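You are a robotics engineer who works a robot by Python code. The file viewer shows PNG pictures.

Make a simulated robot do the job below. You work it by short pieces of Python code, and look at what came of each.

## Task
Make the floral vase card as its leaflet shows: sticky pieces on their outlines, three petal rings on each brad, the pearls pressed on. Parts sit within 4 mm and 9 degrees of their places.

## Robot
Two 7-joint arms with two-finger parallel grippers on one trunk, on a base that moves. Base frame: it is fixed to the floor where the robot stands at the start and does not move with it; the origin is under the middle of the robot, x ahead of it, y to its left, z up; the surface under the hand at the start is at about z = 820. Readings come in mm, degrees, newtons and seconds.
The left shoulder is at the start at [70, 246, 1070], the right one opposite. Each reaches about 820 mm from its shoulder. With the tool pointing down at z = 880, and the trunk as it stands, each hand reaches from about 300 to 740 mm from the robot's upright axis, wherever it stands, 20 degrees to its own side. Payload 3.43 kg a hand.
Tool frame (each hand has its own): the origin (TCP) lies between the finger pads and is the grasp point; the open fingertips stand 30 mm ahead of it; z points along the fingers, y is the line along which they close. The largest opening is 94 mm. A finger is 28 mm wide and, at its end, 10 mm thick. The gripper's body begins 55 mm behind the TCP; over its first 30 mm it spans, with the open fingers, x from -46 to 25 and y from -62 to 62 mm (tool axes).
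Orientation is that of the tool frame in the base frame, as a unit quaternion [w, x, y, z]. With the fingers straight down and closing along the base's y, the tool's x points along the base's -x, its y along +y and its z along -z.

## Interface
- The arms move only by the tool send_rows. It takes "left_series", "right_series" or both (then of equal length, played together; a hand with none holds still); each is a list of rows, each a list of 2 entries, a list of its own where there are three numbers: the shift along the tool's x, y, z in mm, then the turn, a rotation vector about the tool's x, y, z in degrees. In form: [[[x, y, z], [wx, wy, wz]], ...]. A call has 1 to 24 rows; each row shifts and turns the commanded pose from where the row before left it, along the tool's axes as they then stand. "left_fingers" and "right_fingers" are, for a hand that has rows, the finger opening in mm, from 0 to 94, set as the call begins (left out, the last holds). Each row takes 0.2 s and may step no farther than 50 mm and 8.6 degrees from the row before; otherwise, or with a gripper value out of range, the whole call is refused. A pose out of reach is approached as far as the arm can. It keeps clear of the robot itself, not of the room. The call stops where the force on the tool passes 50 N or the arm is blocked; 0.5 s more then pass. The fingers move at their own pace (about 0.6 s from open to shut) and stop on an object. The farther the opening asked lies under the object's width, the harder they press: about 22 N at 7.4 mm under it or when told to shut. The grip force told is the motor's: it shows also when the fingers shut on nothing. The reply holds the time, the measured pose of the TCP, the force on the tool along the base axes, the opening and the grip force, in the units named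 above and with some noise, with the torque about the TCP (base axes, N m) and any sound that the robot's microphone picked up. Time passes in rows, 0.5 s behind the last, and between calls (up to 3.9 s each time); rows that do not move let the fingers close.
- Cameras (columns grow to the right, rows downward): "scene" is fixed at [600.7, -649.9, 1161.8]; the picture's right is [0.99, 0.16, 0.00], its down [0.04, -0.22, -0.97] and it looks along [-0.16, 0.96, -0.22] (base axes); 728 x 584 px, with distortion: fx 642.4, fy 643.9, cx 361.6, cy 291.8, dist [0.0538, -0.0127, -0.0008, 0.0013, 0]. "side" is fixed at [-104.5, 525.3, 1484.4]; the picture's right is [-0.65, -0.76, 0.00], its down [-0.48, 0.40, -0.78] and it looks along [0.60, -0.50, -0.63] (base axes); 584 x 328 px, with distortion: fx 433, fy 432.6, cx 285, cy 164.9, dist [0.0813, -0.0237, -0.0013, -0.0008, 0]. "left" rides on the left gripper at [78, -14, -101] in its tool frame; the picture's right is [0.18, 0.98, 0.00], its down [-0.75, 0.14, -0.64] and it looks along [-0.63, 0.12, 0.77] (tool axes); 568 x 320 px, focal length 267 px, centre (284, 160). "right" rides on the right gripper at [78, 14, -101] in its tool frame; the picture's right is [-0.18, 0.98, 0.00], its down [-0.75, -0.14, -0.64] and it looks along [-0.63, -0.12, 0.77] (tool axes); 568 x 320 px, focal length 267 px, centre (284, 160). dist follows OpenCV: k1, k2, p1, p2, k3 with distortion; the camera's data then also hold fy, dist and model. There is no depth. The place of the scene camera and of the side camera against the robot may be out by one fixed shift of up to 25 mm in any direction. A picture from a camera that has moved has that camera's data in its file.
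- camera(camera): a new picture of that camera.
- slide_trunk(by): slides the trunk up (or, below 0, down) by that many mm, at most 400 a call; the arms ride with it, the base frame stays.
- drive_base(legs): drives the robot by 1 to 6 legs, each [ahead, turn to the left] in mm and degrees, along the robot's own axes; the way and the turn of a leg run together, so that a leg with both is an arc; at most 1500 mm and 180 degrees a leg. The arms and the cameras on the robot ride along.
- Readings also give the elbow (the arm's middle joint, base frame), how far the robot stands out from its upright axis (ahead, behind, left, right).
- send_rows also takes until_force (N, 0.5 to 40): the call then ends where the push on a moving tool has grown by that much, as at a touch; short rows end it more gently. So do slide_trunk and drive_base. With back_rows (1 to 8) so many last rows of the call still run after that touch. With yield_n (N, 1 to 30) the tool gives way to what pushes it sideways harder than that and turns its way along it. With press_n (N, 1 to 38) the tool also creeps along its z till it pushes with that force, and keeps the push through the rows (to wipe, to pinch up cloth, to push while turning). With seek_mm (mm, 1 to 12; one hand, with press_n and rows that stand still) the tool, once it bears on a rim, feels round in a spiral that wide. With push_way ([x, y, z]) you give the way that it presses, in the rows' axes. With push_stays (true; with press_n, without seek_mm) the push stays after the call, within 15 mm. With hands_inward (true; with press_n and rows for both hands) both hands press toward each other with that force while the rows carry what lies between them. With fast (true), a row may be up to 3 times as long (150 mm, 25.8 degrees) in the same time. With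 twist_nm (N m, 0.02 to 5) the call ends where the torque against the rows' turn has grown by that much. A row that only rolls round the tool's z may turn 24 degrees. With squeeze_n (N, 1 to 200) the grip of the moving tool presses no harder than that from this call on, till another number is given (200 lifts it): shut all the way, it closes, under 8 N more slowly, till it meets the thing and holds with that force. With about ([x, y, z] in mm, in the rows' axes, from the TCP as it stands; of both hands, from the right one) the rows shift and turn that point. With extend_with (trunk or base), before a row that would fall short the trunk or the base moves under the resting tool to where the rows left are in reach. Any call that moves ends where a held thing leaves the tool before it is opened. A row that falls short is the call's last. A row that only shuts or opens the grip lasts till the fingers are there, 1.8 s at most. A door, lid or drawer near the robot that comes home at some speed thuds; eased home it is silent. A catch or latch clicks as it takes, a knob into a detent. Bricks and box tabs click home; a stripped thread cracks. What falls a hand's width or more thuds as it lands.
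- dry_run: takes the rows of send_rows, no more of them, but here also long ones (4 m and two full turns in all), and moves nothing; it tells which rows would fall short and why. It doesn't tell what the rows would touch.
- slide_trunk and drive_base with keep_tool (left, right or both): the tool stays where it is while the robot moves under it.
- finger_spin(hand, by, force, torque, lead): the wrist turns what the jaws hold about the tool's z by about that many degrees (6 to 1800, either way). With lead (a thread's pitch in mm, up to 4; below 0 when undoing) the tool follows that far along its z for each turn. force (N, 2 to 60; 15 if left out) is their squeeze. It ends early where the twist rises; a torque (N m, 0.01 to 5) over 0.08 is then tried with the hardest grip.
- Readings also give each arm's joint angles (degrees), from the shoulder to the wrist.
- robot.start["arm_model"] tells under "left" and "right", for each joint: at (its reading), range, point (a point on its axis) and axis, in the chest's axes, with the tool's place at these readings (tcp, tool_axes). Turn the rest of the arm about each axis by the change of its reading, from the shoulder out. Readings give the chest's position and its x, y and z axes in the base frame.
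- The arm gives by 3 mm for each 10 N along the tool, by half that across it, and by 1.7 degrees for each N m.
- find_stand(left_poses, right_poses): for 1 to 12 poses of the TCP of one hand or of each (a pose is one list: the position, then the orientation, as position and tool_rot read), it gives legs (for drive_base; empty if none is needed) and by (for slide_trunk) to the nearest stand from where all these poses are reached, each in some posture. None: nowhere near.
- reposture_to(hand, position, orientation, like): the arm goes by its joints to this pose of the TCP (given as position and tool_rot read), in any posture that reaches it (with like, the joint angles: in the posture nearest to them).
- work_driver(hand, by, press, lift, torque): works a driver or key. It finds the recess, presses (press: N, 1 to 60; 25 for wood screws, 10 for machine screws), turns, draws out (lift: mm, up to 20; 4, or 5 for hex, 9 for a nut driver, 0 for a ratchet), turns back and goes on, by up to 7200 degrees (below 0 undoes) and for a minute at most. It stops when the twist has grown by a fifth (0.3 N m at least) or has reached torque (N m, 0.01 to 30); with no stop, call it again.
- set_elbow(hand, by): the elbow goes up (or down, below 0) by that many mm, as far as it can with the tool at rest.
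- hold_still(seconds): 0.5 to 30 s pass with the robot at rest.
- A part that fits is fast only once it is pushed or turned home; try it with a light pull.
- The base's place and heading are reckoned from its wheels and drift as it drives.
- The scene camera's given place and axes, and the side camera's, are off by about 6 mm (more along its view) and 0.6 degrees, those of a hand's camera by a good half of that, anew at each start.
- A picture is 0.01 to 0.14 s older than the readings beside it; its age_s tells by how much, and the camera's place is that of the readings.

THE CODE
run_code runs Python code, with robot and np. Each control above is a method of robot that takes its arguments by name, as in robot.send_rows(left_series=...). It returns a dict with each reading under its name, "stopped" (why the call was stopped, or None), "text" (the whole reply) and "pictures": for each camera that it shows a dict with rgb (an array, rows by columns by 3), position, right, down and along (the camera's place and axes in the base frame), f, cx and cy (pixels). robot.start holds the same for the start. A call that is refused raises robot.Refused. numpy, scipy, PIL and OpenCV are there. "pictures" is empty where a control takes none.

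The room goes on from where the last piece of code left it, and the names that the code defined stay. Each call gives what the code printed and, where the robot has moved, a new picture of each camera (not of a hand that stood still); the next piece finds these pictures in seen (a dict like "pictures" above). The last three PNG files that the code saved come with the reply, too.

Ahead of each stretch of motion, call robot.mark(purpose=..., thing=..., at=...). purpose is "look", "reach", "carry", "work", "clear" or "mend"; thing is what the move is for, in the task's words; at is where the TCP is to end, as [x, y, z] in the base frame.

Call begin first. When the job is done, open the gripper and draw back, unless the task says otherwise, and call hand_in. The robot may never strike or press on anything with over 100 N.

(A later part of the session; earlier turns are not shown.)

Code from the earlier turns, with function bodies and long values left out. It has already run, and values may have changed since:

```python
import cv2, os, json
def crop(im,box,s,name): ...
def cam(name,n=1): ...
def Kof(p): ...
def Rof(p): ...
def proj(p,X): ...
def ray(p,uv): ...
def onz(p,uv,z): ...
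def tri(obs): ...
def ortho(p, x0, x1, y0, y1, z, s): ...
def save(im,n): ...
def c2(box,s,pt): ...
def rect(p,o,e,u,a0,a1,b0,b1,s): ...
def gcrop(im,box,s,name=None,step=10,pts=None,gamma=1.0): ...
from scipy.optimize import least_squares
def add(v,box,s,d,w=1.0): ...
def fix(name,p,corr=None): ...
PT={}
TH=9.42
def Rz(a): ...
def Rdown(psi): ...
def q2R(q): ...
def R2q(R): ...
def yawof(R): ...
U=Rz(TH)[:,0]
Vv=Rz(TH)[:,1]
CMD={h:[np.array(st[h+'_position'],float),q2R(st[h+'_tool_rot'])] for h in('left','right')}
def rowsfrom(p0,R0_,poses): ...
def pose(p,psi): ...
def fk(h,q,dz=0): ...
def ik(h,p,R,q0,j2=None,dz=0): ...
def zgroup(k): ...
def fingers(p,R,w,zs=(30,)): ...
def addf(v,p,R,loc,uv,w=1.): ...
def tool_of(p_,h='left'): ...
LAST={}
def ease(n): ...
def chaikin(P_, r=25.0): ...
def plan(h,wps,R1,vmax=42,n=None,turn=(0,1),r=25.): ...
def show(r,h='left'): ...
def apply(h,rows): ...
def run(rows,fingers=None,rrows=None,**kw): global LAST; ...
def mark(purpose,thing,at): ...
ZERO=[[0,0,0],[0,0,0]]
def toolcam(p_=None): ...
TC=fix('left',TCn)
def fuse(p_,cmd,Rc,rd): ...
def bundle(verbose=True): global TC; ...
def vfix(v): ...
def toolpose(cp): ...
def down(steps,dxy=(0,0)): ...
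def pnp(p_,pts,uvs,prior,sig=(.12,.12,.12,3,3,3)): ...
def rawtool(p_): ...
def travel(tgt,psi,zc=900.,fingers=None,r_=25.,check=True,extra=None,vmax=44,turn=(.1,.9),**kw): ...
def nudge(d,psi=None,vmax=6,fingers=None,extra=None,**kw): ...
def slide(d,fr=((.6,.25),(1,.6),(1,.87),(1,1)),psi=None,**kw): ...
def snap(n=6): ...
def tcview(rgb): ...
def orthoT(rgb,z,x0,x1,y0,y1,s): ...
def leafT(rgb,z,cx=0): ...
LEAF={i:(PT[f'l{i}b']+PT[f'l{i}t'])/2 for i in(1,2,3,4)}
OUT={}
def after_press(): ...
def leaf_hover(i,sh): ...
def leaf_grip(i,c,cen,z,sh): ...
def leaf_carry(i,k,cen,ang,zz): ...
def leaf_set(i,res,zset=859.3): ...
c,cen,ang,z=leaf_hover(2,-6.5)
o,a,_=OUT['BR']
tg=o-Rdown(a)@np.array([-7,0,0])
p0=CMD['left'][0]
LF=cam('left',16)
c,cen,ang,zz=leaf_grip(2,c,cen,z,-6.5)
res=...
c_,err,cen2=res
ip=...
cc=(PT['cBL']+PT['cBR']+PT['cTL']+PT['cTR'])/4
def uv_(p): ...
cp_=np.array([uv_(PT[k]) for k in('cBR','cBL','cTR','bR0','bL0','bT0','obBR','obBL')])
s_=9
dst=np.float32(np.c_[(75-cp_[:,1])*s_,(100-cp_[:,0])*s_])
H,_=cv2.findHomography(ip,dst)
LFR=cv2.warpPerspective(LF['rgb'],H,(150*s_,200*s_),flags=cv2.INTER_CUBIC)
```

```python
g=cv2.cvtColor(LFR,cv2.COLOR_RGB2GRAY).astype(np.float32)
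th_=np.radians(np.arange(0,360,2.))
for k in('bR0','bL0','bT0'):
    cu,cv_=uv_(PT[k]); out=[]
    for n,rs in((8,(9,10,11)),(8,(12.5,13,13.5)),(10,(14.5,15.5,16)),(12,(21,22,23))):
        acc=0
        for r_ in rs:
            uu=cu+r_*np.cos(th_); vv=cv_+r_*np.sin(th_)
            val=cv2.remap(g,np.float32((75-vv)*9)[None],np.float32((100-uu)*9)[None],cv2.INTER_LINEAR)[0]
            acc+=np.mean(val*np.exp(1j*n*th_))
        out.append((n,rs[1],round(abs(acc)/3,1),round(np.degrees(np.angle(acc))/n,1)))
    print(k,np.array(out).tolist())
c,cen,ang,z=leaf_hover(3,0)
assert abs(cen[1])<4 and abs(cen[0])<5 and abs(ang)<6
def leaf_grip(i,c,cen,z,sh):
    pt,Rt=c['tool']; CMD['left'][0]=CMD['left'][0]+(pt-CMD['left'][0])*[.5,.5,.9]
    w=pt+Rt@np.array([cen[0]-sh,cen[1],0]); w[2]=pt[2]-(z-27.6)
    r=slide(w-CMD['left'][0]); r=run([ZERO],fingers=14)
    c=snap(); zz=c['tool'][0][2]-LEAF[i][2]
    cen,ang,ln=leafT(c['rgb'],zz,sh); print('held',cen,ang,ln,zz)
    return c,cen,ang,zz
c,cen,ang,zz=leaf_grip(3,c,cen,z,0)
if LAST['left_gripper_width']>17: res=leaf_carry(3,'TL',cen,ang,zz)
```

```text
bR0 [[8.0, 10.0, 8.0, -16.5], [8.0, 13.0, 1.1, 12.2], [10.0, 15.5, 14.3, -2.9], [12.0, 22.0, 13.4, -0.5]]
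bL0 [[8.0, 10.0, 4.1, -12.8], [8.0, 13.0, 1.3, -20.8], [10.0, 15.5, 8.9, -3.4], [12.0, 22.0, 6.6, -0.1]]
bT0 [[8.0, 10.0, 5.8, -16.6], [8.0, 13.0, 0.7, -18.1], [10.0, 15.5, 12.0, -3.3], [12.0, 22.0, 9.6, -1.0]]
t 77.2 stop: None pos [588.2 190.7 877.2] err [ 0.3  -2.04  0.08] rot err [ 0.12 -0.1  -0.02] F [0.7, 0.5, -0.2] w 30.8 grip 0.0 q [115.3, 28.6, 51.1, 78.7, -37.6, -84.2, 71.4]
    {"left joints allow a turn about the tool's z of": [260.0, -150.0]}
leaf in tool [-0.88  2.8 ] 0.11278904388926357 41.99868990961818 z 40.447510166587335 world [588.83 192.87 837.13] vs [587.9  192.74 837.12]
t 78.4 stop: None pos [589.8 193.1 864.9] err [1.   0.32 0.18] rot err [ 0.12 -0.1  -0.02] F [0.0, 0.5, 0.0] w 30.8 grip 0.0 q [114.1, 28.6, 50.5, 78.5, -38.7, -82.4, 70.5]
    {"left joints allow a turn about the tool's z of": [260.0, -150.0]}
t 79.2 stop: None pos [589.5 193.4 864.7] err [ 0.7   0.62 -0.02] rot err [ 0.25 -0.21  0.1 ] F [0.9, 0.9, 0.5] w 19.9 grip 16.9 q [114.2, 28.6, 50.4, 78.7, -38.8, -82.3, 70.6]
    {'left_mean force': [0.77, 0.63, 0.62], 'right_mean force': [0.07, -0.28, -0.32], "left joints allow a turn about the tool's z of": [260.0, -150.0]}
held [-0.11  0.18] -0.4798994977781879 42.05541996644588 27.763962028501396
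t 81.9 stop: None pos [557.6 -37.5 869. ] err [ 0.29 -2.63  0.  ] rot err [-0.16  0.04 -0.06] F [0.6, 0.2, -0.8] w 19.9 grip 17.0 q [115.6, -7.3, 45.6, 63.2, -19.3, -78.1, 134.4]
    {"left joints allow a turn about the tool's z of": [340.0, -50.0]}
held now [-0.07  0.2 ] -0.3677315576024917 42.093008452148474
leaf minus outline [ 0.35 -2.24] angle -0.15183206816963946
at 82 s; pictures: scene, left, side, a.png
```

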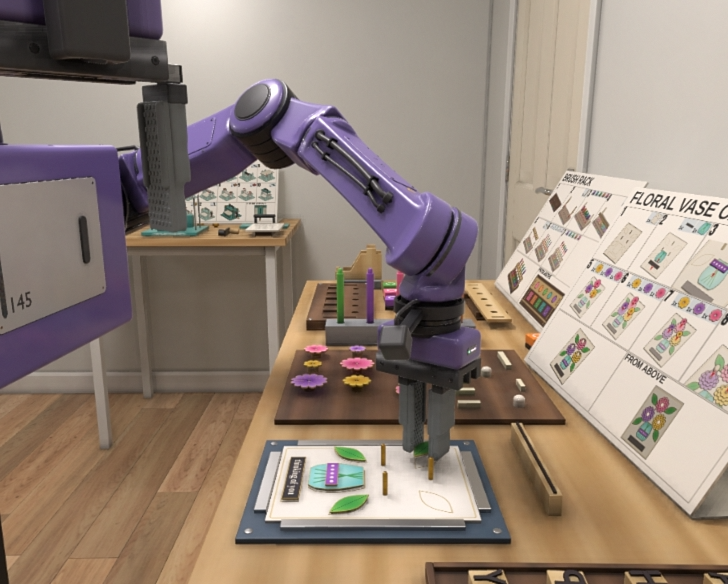

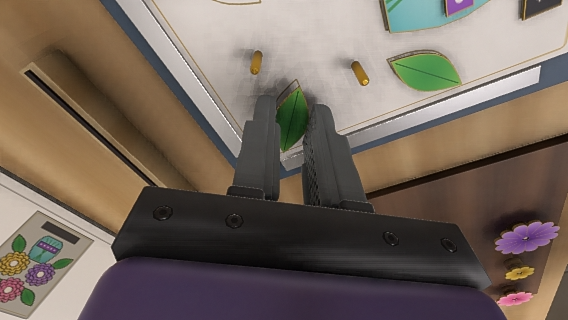

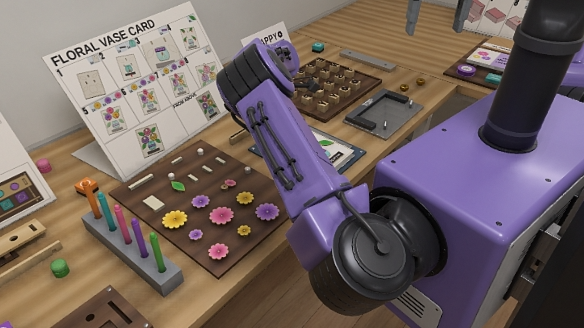

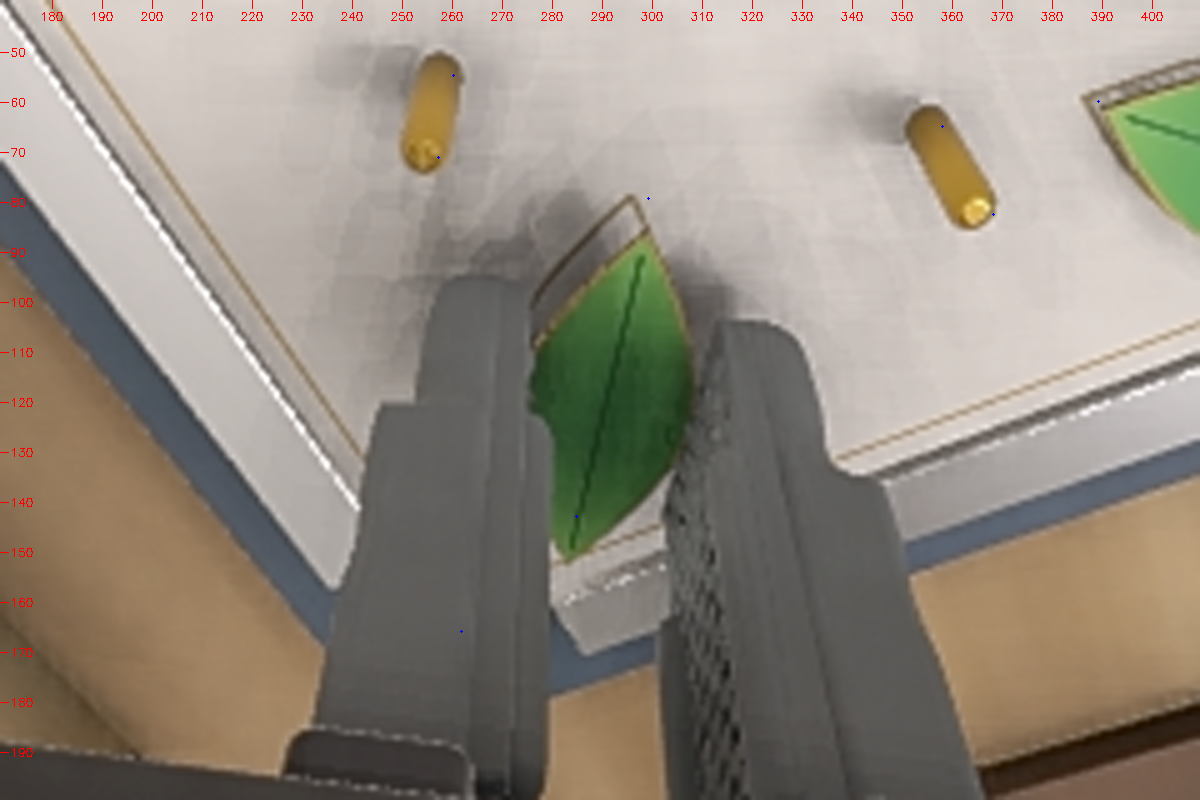

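```python
c_,err,cen2=res; b_=(170,40)
cq,eq=pnp(c_,['oTLi','oBLi','bT0','bL0','bT1','bL1'],[c2(b_,5,q) for q in[(632,196),(1084,97),(441,74),(927,126),(423,152),(976,211)]],c_['un'],sig=(.1,.1,.3,3,3,1.)); pq,Rq=toolpose(cq)
print(pq,c_['tool'][0],eq,yawof(Rq))
SH=c_['tool'][0]-pq; SH[2]=0; print('card shift',SH)
OUT0=dict(OUT); OUT={k:(v[0]+SH,v[1],v[2]) for k,v in OUT0.items()}
err=err-SH; print(err)
ok=leaf_set(3,(c_,err*.75,cen2),zset=859.6)
```

```text
[556.28 -36.57 869.07] [557.72 -37.05 868.49] 0.508710155476706 63.38219748825084
card shift [ 1.44 -0.48  0.  ]
[-1.09 -1.76 13.45]
t 83.0 stop: None pos [558.6 -33.4 860.9] err [0.06 2.33 1.3 ] rot err [-0.16  0.04 -0.06] F [-0.9, 0.0, 0.3] w 19.9 grip 18.2 q [115.0, -7.1, 45.0, 63.3, -19.9, -77.0, 133.7]
    {"left joints allow a turn about the tool's z of": [330.0, -50.0]}
t 84.2 stop: None pos [558.4 -34.5 868.8] err [-0.14  1.23  0.7 ] rot err [-0.16  0.04 -0.06] F [-0.2, 0.2, 0.4] w 25.1 grip 0.1 q [115.8, -7.0, 45.2, 63.2, -19.0, -78.0, 133.8]
    {"left joints allow a turn about the tool's z of": [340.0, -50.0]}
lies at TL [-0.43  1.2 ] angle -0.7580275872309912
t 86.2 stop: None pos [557.4 -32.5 862.3] err [-0.5   3.16 -5.8 ] rot err [-0.2  -0.12 -0.06] F [-0.4, 0.7, 11.2] w 4.0 grip 0.1 q [115.2, -7.4, 44.5, 63.2, -19.4, -76.7, 133.3]
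    {'left_mean force': [-0.02, 0.55, 8.88], 'right_mean force': [-0.06, -0.07, -0.16], "left joints allow a turn about the tool's z of": [330.0, -50.0]}
at 86 s; pictures: scene, left, side, a.png
```

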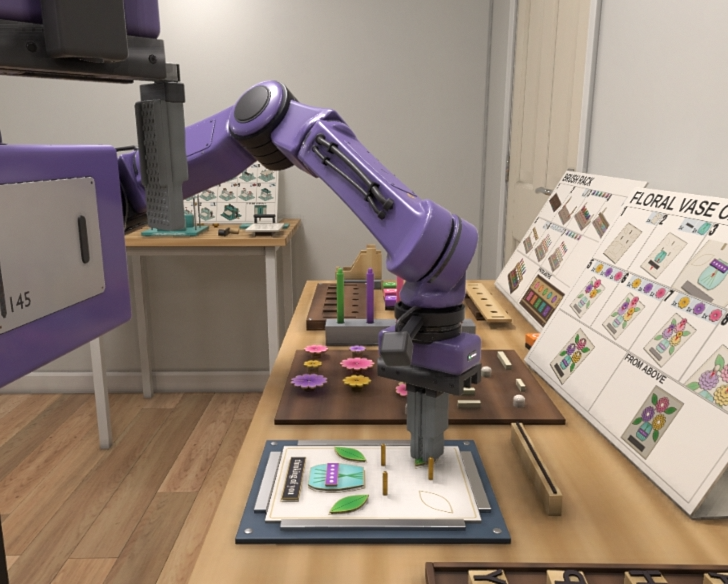

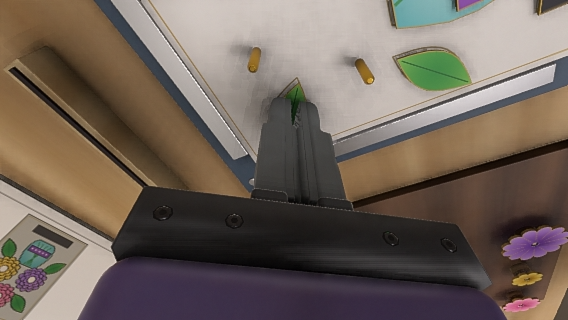

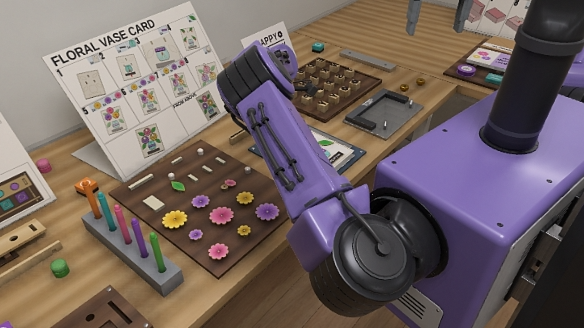

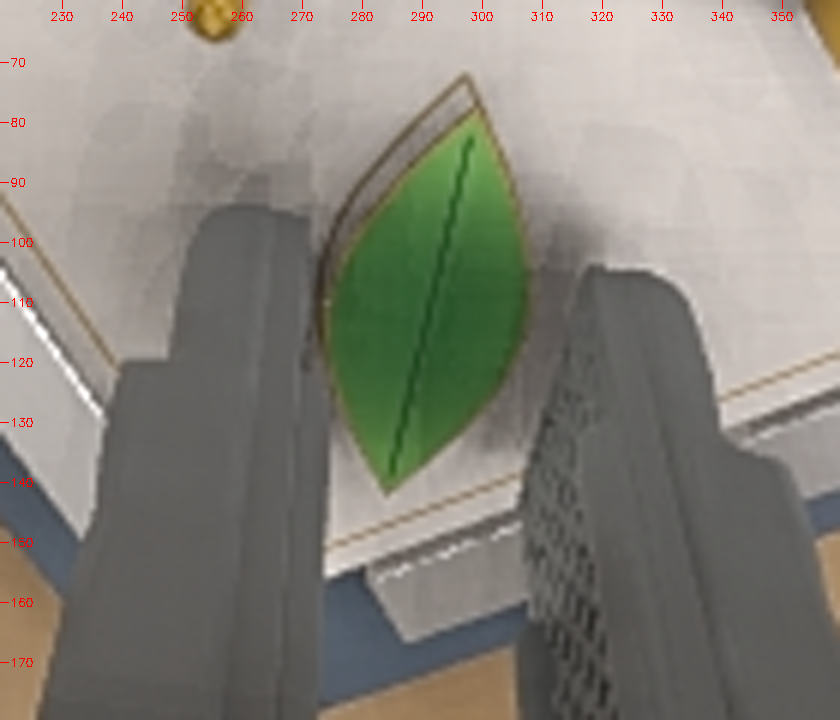

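```python
def ease(n):
    t=np.arange(1,n+1)/n
    if n<3: return t
    tt=np.linspace(0,1,401); a=min(.4,max(.18,1.8/n)); b=min(.55,max(.3,4.5/n))
    v=np.minimum(1,np.minimum(tt/a+.15,((1-tt)/b)**1.5+.03)); s=np.r_[0,np.cumsum((v[1:]+v[:-1])/2)]; s/=s[-1]
    return np.interp(t,tt,s)
def leaf_set(i,res,zset=859.3,g=.4):
    c,err,cen2=res; pt,Rt=c['tool']; goal=pt-np.array([err[0],err[1],0]); goal[2]=zset
    CMD['left'][0]=CMD['left'][0]+(pt-CMD['left'][0])*[g,g,.9]
    mark('carry',f'leaf {i} (sticky piece)',goal)
    r=slide(goal-CMD['left'][0])
    sh=CMD['left'][1]@np.r_[cen2,0]
    mark('work',f'leaf {i} (sticky piece)',goal+sh+[0,0,1.8])
    r=run([ZERO]+down([-4,-4.5]),fingers=25)
    c=snap(); zz=c['tool'][0][2]-830.2; cen,ang,ln=leafT(c['rgb'],zz,cen2[0]); pt,Rt=c['tool']
    w=pt+Rt@np.r_[cen,zz]; k=min(OUT,key=lambda k:np.linalg.norm(OUT[k][0]-w)); e_=(w-OUT[k][0])[:2]; ea=yawof(Rt)-ang-OUT[k][1]
    print('lies at',k,e_,'angle',ea)
    gcrop(c['rgb'],(220,60,360,180),6,'a.png',gamma=.8)
    if np.linalg.norm(e_)>2.3 or abs(ea)>5: print('NOT PRESSED'); return False
    sh=Rt@np.r_[cen,0]
    r=run(down([0],sh[:2])+[ZERO]*7,fingers=3,press_n=12)
    after_press(); return True
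c,cen,ang,z=leaf_hover(4,-4)
assert abs(cen[1])<4 and abs(cen[0]+4)<5 and abs(ang)<6
c,cen,ang,zz=leaf_grip(4,c,cen,z,-4)
if LAST['left_gripper_width']>17: res=leaf_carry(4,'TR',cen,ang,zz)
```

```text
t 89.0 stop: None pos [576.7 235.5 877.3] err [-0.39  2.14  0.18] rot err [ 0.12 -0.1  -0.02] F [0.2, 0.5, -0.4] w 30.8 grip 0.0 q [118.4, 34.8, 47.0, 83.3, -39.0, -82.0, 67.6]
    {"left joints allow a turn about the tool's z of": [260.0, -160.0]}
leaf in tool [-4.65 -2.02] 0.14653004801337483 42.25009938160139 z 39.46718862567093 world [581.63 234.13 837.12] vs [581.04 234.01 837.12]
t 90.2 stop: None pos [578.4 234.  865.6] err [0.78 0.59 0.88] rot err [ 0.12 -0.1   0.1 ] F [-0.4, 0.3, -0.1] w 30.8 grip 0.0 q [116.8, 34.9, 47.9, 83.1, -40.4, -81.6, 67.9]
    {"left joints allow a turn about the tool's z of": [260.0, -160.0]}
t 90.9 stop: None pos [578.5 234.2 865.4] err [0.88 0.79 0.68] rot err [ 0.12 -0.1   0.1 ] F [0.2, 0.3, -0.4] w 20.1 grip 16.8 q [116.8, 34.9, 47.9, 83.0, -40.3, -81.6, 67.8]
    {'left_mean force': [0.02, -0.2, 0.11], 'right_mean force': [-0.22, -0.08, -0.12], "left joints allow a turn about the tool's z of": [260.0, -160.0]}
held [-4.29  0.26] -0.8287047973789112 42.20185205955242 28.18370833284291
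t 94.0 stop: None pos [ 568.9 -111.   870.4] err [0.02 0.44 1.4 ] rot err [0.15 0.06 0.05] F [-0.2, -0.3, -0.4] w 20.1 grip 17.7 q [98.8, -19.5, 63.6, 34.3, -31.3, -97.5, 33.5]
    {"left joints allow a turn about the tool's z of": [210.0, -140.0]}
held now [-4.19  0.29] -0.74218397831634 41.759365837425676
leaf minus outline [-0.46  0.2 ] angle -0.05447238424071088
at 94 s; pictures: scene, left, side, a.png
```

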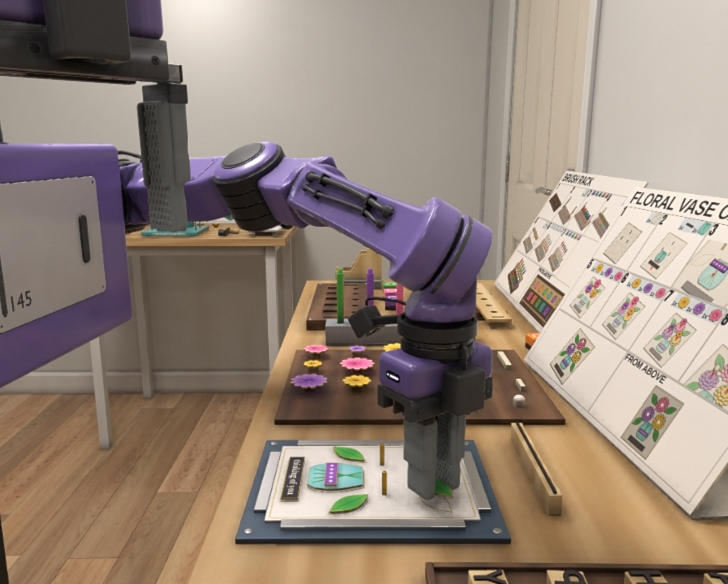

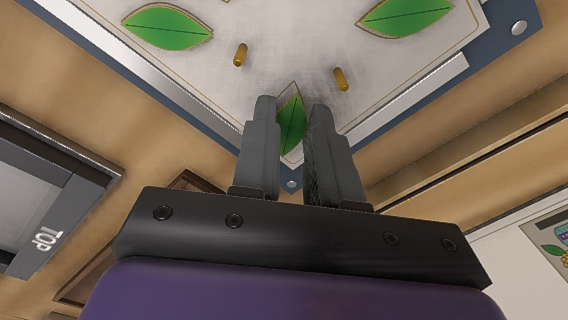

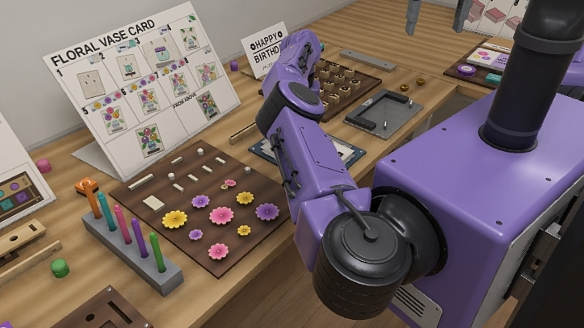

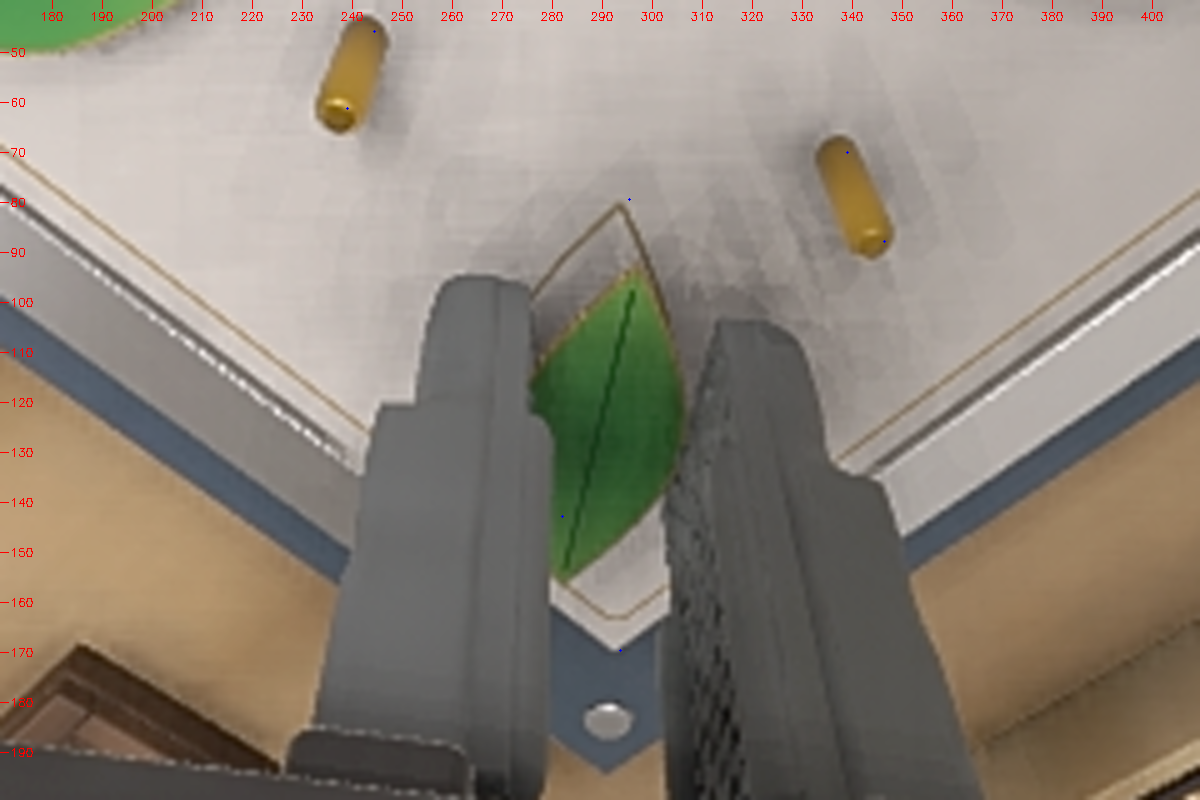

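```python
c_,err,cen2=res; b_=(170,40)
cq,eq=pnp(c_,['oTRi','cTR','bR0','bT0','bR1','bT1'],[c2(b_,5,q) for q in[(619,204),(616,652),(366,37),(836,156),(339,112),(872,238)]],c_['un'],sig=(.1,.1,.3,3,3,1.)); pq,Rq=toolpose(cq)
SH2=c_['tool'][0]-pq; SH2[2]=0; print('card shift',SH2,eq,pq)
OUT={k:(v[0]+SH2,v[1],v[2]) for k,v in OUT0.items()}
err=err+SH-SH2; print(err)
ok=leaf_set(4,(c_,err,cen2),zset=859.4)
```

```text
card shift [-0.   -0.94  0.  ] 0.757771248556125 [ 568.48 -110.45  870.8 ]
[ 0.99  0.66 14.65]
t 95.0 stop: None pos [ 567.9 -112.   860.8] err [0.41 0.05 1.4 ] rot err [ 0.11 -0.04  0.15] F [1.3, -0.1, 0.0] w 20.1 grip 17.1 q [97.6, -20.2, 62.9, 33.4, -31.8, -96.5, 32.9]
    {"left joints allow a turn about the tool's z of": [210.0, -130.0]}
t 96.5 stop: None pos [ 568.6 -111.3  869. ] err [1.11 0.75 1.1 ] rot err [ 0.11 -0.04  0.15] F [-0.5, -0.6, -0.4] w 25.2 grip 0.0 q [96.2, -18.7, 68.4, 34.5, -37.1, -98.5, 34.9]
    {"left joints allow a turn about the tool's z of": [210.0, -130.0]}
lies at TR [1.29 0.4 ] angle -0.897522957956653
t 98.2 stop: None pos [ 571.6 -114.7  861.8] err [ 0.72  1.02 -6.1 ] rot err [ 0.12 -0.3   0.2 ] F [2.2, -1.2, 11.7] w 3.9 grip 0.0 q [94.4, -21.3, 67.6, 29.5, -37.1, -98.5, 33.0]
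    {'left_mean force': [1.18, -0.33, 7.49], 'right_mean force': [-0.03, 0.27, -0.12], "left joints allow a turn about the tool's z of": [210.0, -110.0]}
at 98 s; pictures: scene, left, side, a.png
```

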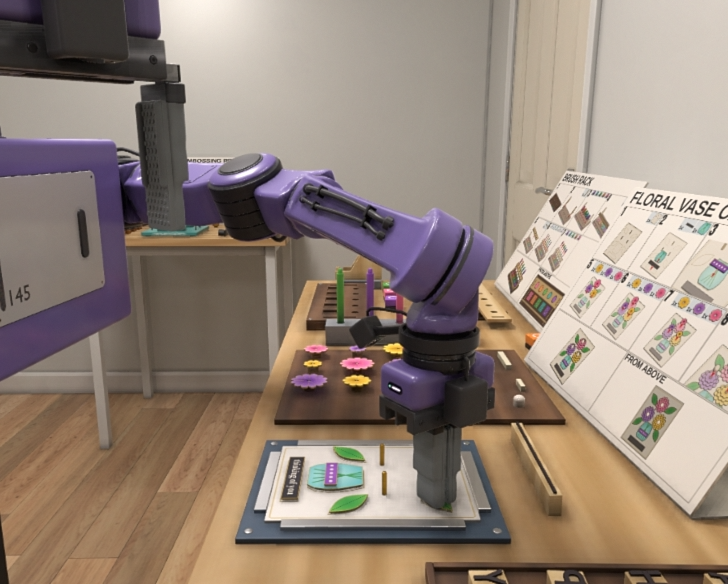

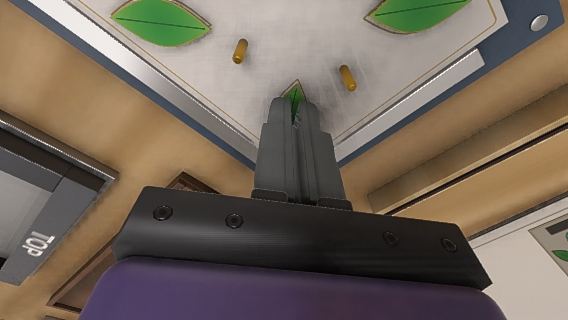

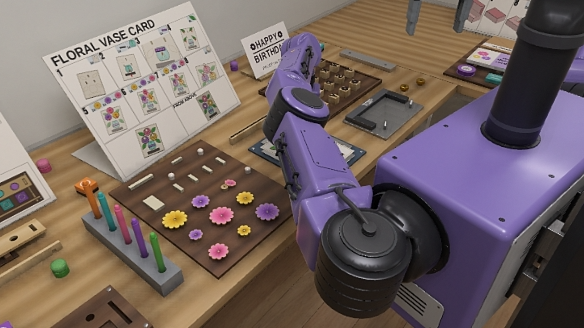

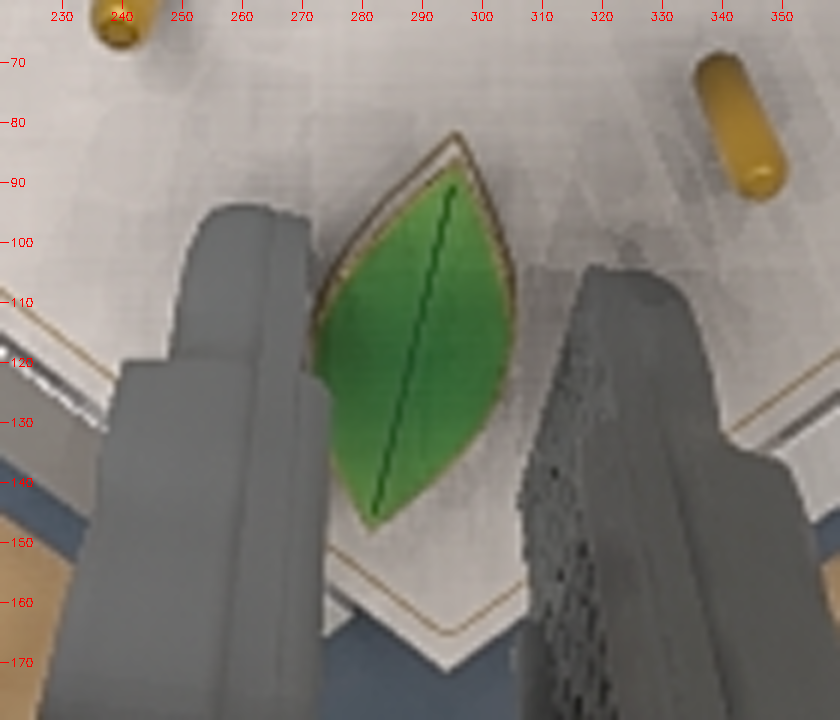

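```python
NP={'L':12,'M':10,'S':8}; RR={'L':25,'M':19,'S':13.5}
def ringfit(cp,X,n,R0,ax=None):
    # radial edge search on the plane z=X[2]; returns centre, mean radius, tip phase (deg, base frame)
    th=np.radians(np.arange(0,360,2.)); rs=np.arange(R0-6,R0+4,.1); X=np.array(X,float)
    im=cp['rgb'].astype(np.float32); sat=im.max(2)
    for it in range(3):
        Pp=X+np.stack([rs[None]*np.cos(th)[:,None],rs[None]*np.sin(th)[:,None],0*rs[None]*th[:,None]],-1)
        uv=proj(cp,Pp.reshape(-1,3)).astype(np.float32).reshape(len(th),len(rs),2)
        val=cv2.remap(sat,uv[...,0],uv[...,1],cv2.INTER_CUBIC); g=-np.gradient(cv2.GaussianBlur(val,(15,1),3),axis=1)
        re=rs[g.argmax(1)]; ok=(uv[:,0,1]>1)&(uv[:,-1,1]>1)&(g.max(1)>.4*np.median(g.max(1)))
        A=np.c_[np.ones(len(th)),np.cos(th),np.sin(th),np.cos(n*th),np.sin(n*th)]
        s=least_squares(lambda x:(A@x-re)[ok],[R0-1,0,0,0,0],loss='cauchy',f_scale=.5).x
        X[:2]+=s[1:3]
    return X,s[0],np.hypot(s[3],s[4]),np.degrees(np.arctan2(s[4],s[3]))/n
for k in('YL','PuL','PiL','YM','PuM','PiM','YS','PuS'):
    for v in('R0','L0','D0'):
        cp=vfix(v); q=proj(cp,PT[k])[0]
        if q[1]<8 or (v=='L0' and k=='YL'): continue
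        X,r0,am,ph=ringfit(cp,PT[k],NP[k[-1]],RR[k[-1]]); per=360/NP[k[-1]]
        print(k,v,X-PT[k],round(r0,1),round(am,2),'tip at',round((ph-TH+per/2)%per-per/2,1),PT[k])
```

```text
YL R0 [0.49 0.45 0.  ] 24.2 1.2 tip at 4.0 [493.56 290.24 838.96]
YL D0 [ 1.01 -0.15  0.  ] 23.9 1.29 tip at 3.8 [493.56 290.24 838.96]
PuL R0 [0.37 0.32 0.  ] 24.1 1.23 tip at -13.0 [389.4  135.22 838.96]
PuL D0 [0.56 0.11 0.  ] 24.1 1.3 tip at -12.7 [389.4  135.22 838.96]
PiL R0 [ 0.47 -0.11  0.  ] 24.2 1.25 tip at 0.1 [441.49 213.13 838.96]
PiL L0 [ 0.25 -0.25  0.  ] 24.0 1.32 tip at -0.1 [441.49 213.13 838.96]
PiL D0 [ 0.82 -0.37  0.  ] 23.9 1.27 tip at 0.0 [441.49 213.13 838.96]
YM R0 [ 0.5  -0.12  0.  ] 18.4 0.93 tip at -2.9 [452.44 146.16 838.96]
YM L0 [ 0.49 -0.45  0.  ] 18.2 1.03 tip at -2.9 [452.44 146.16 838.96]
YM D0 [ 0.95 -0.63  0.  ] 18.3 0.95 tip at -2.6 [452.44 146.16 838.96]
PuM R0 [0.51 0.06 0.  ] 18.5 0.94 tip at 16.2 [504.47 223.48 838.96]
PuM L0 [ 0.39 -0.11  0.  ] 18.3 0.93 tip at 16.3 [504.47 223.48 838.96]
PuM D0 [ 1.34 -0.45  0.  ] 18.4 0.94 tip at 14.8 [504.47 223.48 838.96]
PiM D0 [ 1.06 -0.17  0.  ] 18.2 1.05 tip at -1.2 [366.81 269.44 838.96]
YS D0 [ 0.96 -0.13  0.  ] 12.8 0.69 tip at -22.3 [378.11 202.25 838.96]
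PuS R0 [0.41 0.23 0.  ] 13.2 0.67 tip at 5.8 [430.5  279.96 838.96]
PuS L0 [ 0.12 -0.03  0.  ] 13.0 0.75 tip at 6.2 [430.5  279.96 838.96]
PuS D0 [ 0.71 -0.46  0.  ] 13.2 0.55 tip at 4.9 [430.5  279.96 838.96]
at 98 s; pictures: none, as the robot has not moved
```

```python
TIP={'YL':3.9,'PuL':-12.9,'PiL':0.,'YM':-2.8,'PuM':16.,'PiM':-1.2,'YS':-22.3,'PuS':5.8}
NAME={'Y':'yellow','Pu':'purple','Pi':'pink'}; SZ={'L':'large','M':'middle','S':'small'}
rname=lambda k:f'{SZ[k[-1]]} {NAME[k[:-1]]} petal ring'
OPEN={'L':59,'M':47,'S':37}; WID={'L':48.5,'M':37,'S':26}
def ringT(rgb,z,k,c0=(0,0)):
    n=NP[k[-1]]; R0=RR[k[-1]]; cp=tcview(rgb)
    th=np.radians(np.arange(0,360,2.)); rs=np.arange(R0-6,R0+3,.1); X=np.array([c0[0],c0[1],z],float)
    im=rgb.astype(np.float32); sat=im.max(2)
    for it in range(4):
        Pp=X+np.stack([rs[None]*np.cos(th)[:,None],rs[None]*np.sin(th)[:,None],0*rs[None]*th[:,None]],-1)
        uv=proj(cp,Pp.reshape(-1,3)).astype(np.float32).reshape(len(th),len(rs),2)
        val=cv2.remap(sat,uv[...,0],uv[...,1],cv2.INTER_CUBIC); g=-np.gradient(cv2.GaussianBlur(val,(15,1),3),axis=1)
        re=rs[g.argmax(1)]; ok=(np.abs(np.sin(th))<.8)&(g.max(1)>.4*np.median(g.max(1)))
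        A=np.c_[np.ones(len(th)),np.cos(th),np.sin(th),np.cos(n*th),np.sin(n*th)]
        s=least_squares(lambda x:(A@x-re)[ok],[R0-1,0,0,0,0],loss='cauchy',f_scale=.5).x
        X[:2]+=s[1:3]
    return X[:2],s[0],np.degrees(np.arctan2(s[4],s[3]))/n
def ring_hover(k,prel,sx=0):
    psi=TH+prel; tgt=PT[k]-Rdown(psi)@np.array([sx,0,0])+[0,0,30+9]; mark('reach',rname(k),tgt-[0,0,11.6])
    r=travel(tgt,psi,zc=908,fingers=OPEN[k[-1]])
    if r is None: return None
    c=snap(); pt,Rt=c['tool']; z=pt[2]-PT[k][2]
    cen,r0,ph=ringT(c['rgb'],z,k,(Rt.T@(PT[k]-pt))[:2]); w=pt+Rt@np.r_[cen,z]
    print('ring in tool',cen,'r',round(r0,2),'phase',round(ph,1),'z',round(z,1),'world',w,'vs',PT[k])
    gcrop(c['rgb'],(220,55,360,175),7,'a.png',gamma=.8,pts=proj(TC,[np.r_[cen,z]]))
    return c,cen,z
h=ring_hover('YL',-11)
```

```text
t 101.6 stop: None pos [492.8 290.1 876.4] err [-0.76 -0.14 -1.56] rot err [ 0.23  0.11 -0.25] F [-0.4, 0.7, -0.3] w 59.0 grip 0.1 q [124.3, 56.2, 46.9, 105.8, -50.3, -86.5, 63.7]
    {"left joints allow a turn about the tool's z of": [250.0, -190.0]}
ring in tool [-1.13  0.54] r 23.73 phase 14.9 z 37.8 world [494.27 290.52 838.96] vs [493.56 290.24 838.96]
at 102 s; pictures: scene, left, side, a.png
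```

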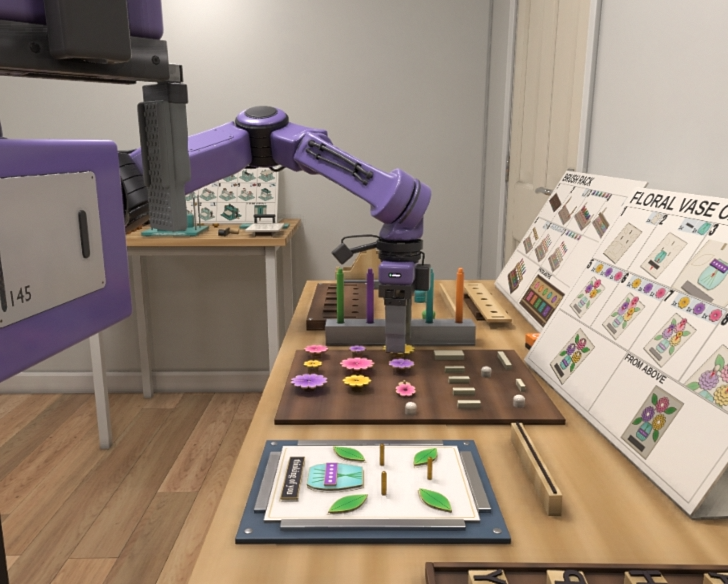

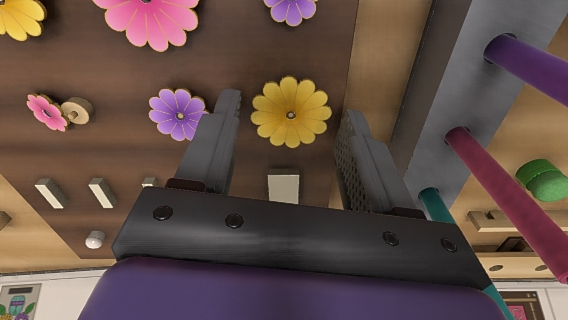

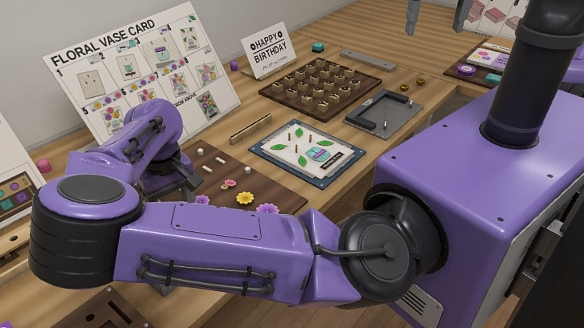

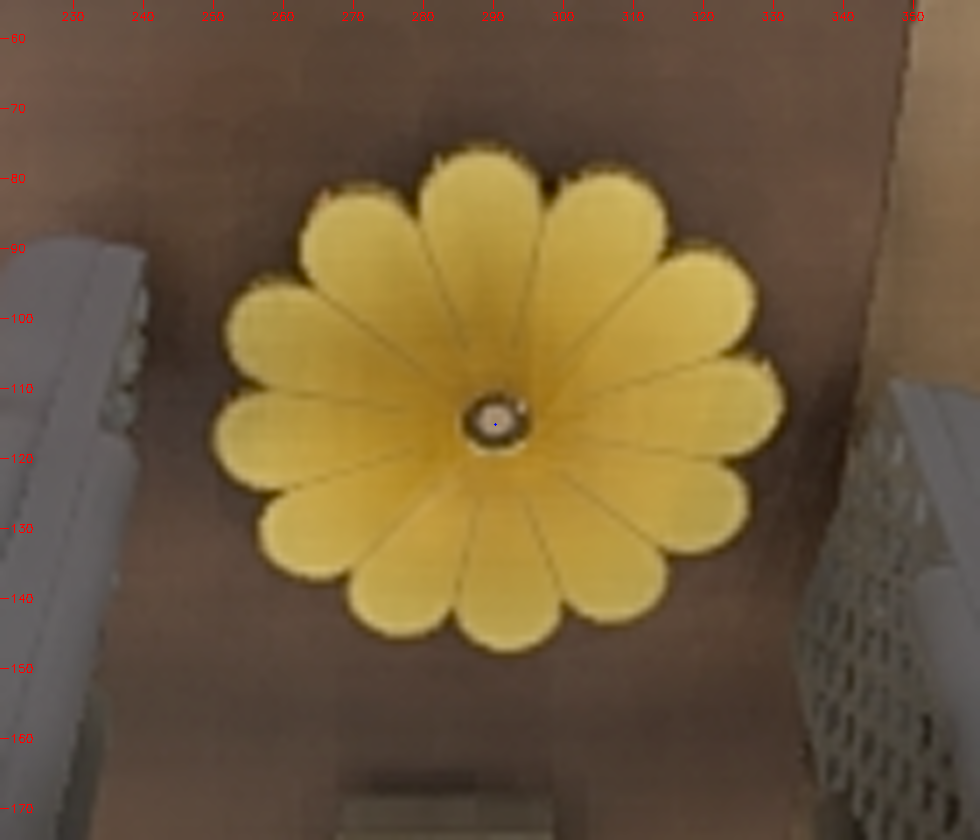

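```python
HELD={}
def ring_grip(k,h,sx=0,depth=2.7,g=.5):
    c,cen,z=h; pt,Rt=c['tool']; CMD['left'][0]=CMD['left'][0]+(pt-CMD['left'][0])*[g,g,.8]
    w=pt+Rt@np.array([cen[0]-sx,cen[1],0]); w[2]=pt[2]-(z-30+depth)
    r=slide(w-CMD['left'][0]); r=run([ZERO],fingers=WID[k[-1]]-6.5)
    c=snap(); zz=c['tool'][0][2]-PT[k][2]
    cen,r0,ph=ringT(c['rgb'],zz,k,(sx,0)); print('held',cen,'r',round(r0,2),'phase',round(ph,1),'z',round(zz,1))
    HELD.update(k=k,cen=cen,z=zz,ph=ph,c=c)
    return r['left_gripper_width']>WID[k[-1]]-3
BR_={'Y':'bR','Pu':'bL','Pi':'bT'}; LPH={'L':0,'M':-3,'S':-15}
CARD=np.array([0.,-.5,0])
def ring_carry(prel,hz=8.):
    k=HELD['k']; per=360/NP[k[-1]]
    # tip direction in the base frame is psi+180-phase
    e=(prel+180-HELD['ph']-LPH[k[-1]]+per/2)%per-per/2; psi=TH+prel-e; print('yaw',psi-TH)
    b=PT[BR_[k[:-1]]+'1']+CARD; tgt=b-Rdown(psi)@np.r_[HELD['cen'],0]; tgt[2]=851+HELD['z']+5+hz
    mark('carry',rname(k),[tgt[0],tgt[1],862+5*'LMS'.index(k[-1])])
    r=travel(tgt,psi,zc=918)
    if r is None: return None
    c=snap(8); pt,Rt=c['tool']; w=pt+Rt@np.r_[HELD['cen'],HELD['z']]; print('ring minus brad',w-b)
    return c
if ring_grip('YL',h):
    c=ring_carry(-15,hz=5); Sx=cam('scene',8)
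    gcrop(c['rgb'],(130,0,450,200),5,'a.png',gamma=.8,pts=np.r_[proj(c,[PT[q]+CARD for q in PT if q[0] in'oc' or q[:2] in('bL','bR','bT')]),proj(TC,[np.r_[HELD['cen'],HELD['z']]])])
    gcrop(Sx['rgb'],(345,430,425,505),12,'b.png',gamma=.8)
```

```text
t 102.8 stop: None pos [493.6 290.3 867.3] err [-0.7  -0.11  1.04] rot err [ 0.23  0.11 -0.25] F [-0.7, 0.0, 1.1] w 59.0 grip 0.0 q [123.2, 55.8, 46.6, 105.4, -51.4, -85.0, 63.2]
    {"left joints allow a turn about the tool's z of": [240.0, -190.0]}
t 103.8 stop: None pos [493.9 290.3 867. ] err [-0.4  -0.11  0.74] rot err [ 0.23  0.11 -0.25] F [-0.5, -1.0, -0.3] w 47.0 grip 13.1 q [123.1, 55.8, 46.6, 105.3, -51.4, -84.9, 63.1]
    {'left_mean force': [-0.01, -0.05, 0.02], 'right_mean force': [0.18, 0.08, 0.17], "left joints allow a turn about the tool's z of": [240.0, -190.0]}
held [ 0.09 -0.09] r 23.65 phase 14.3 z 27.7
yaw -15.726147719670934
t 107.1 stop: None pos [ 520.7 -111.2  890.4] err [-2.49 -1.34  1.66] rot err [-0.11  0.01  0.23] F [-0.3, 0.9, -0.3] w 47.0 grip 13.2 q [109.7, -12.0, 61.5, 57.5, -28.8, -89.8, 80.3]
    {"left joints allow a turn about the tool's z of": [270.0, -100.0]}
ring minus brad [-1.78 -0.85 12.42]
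at 107 s; pictures: scene, left, side, a.png, b.png
```

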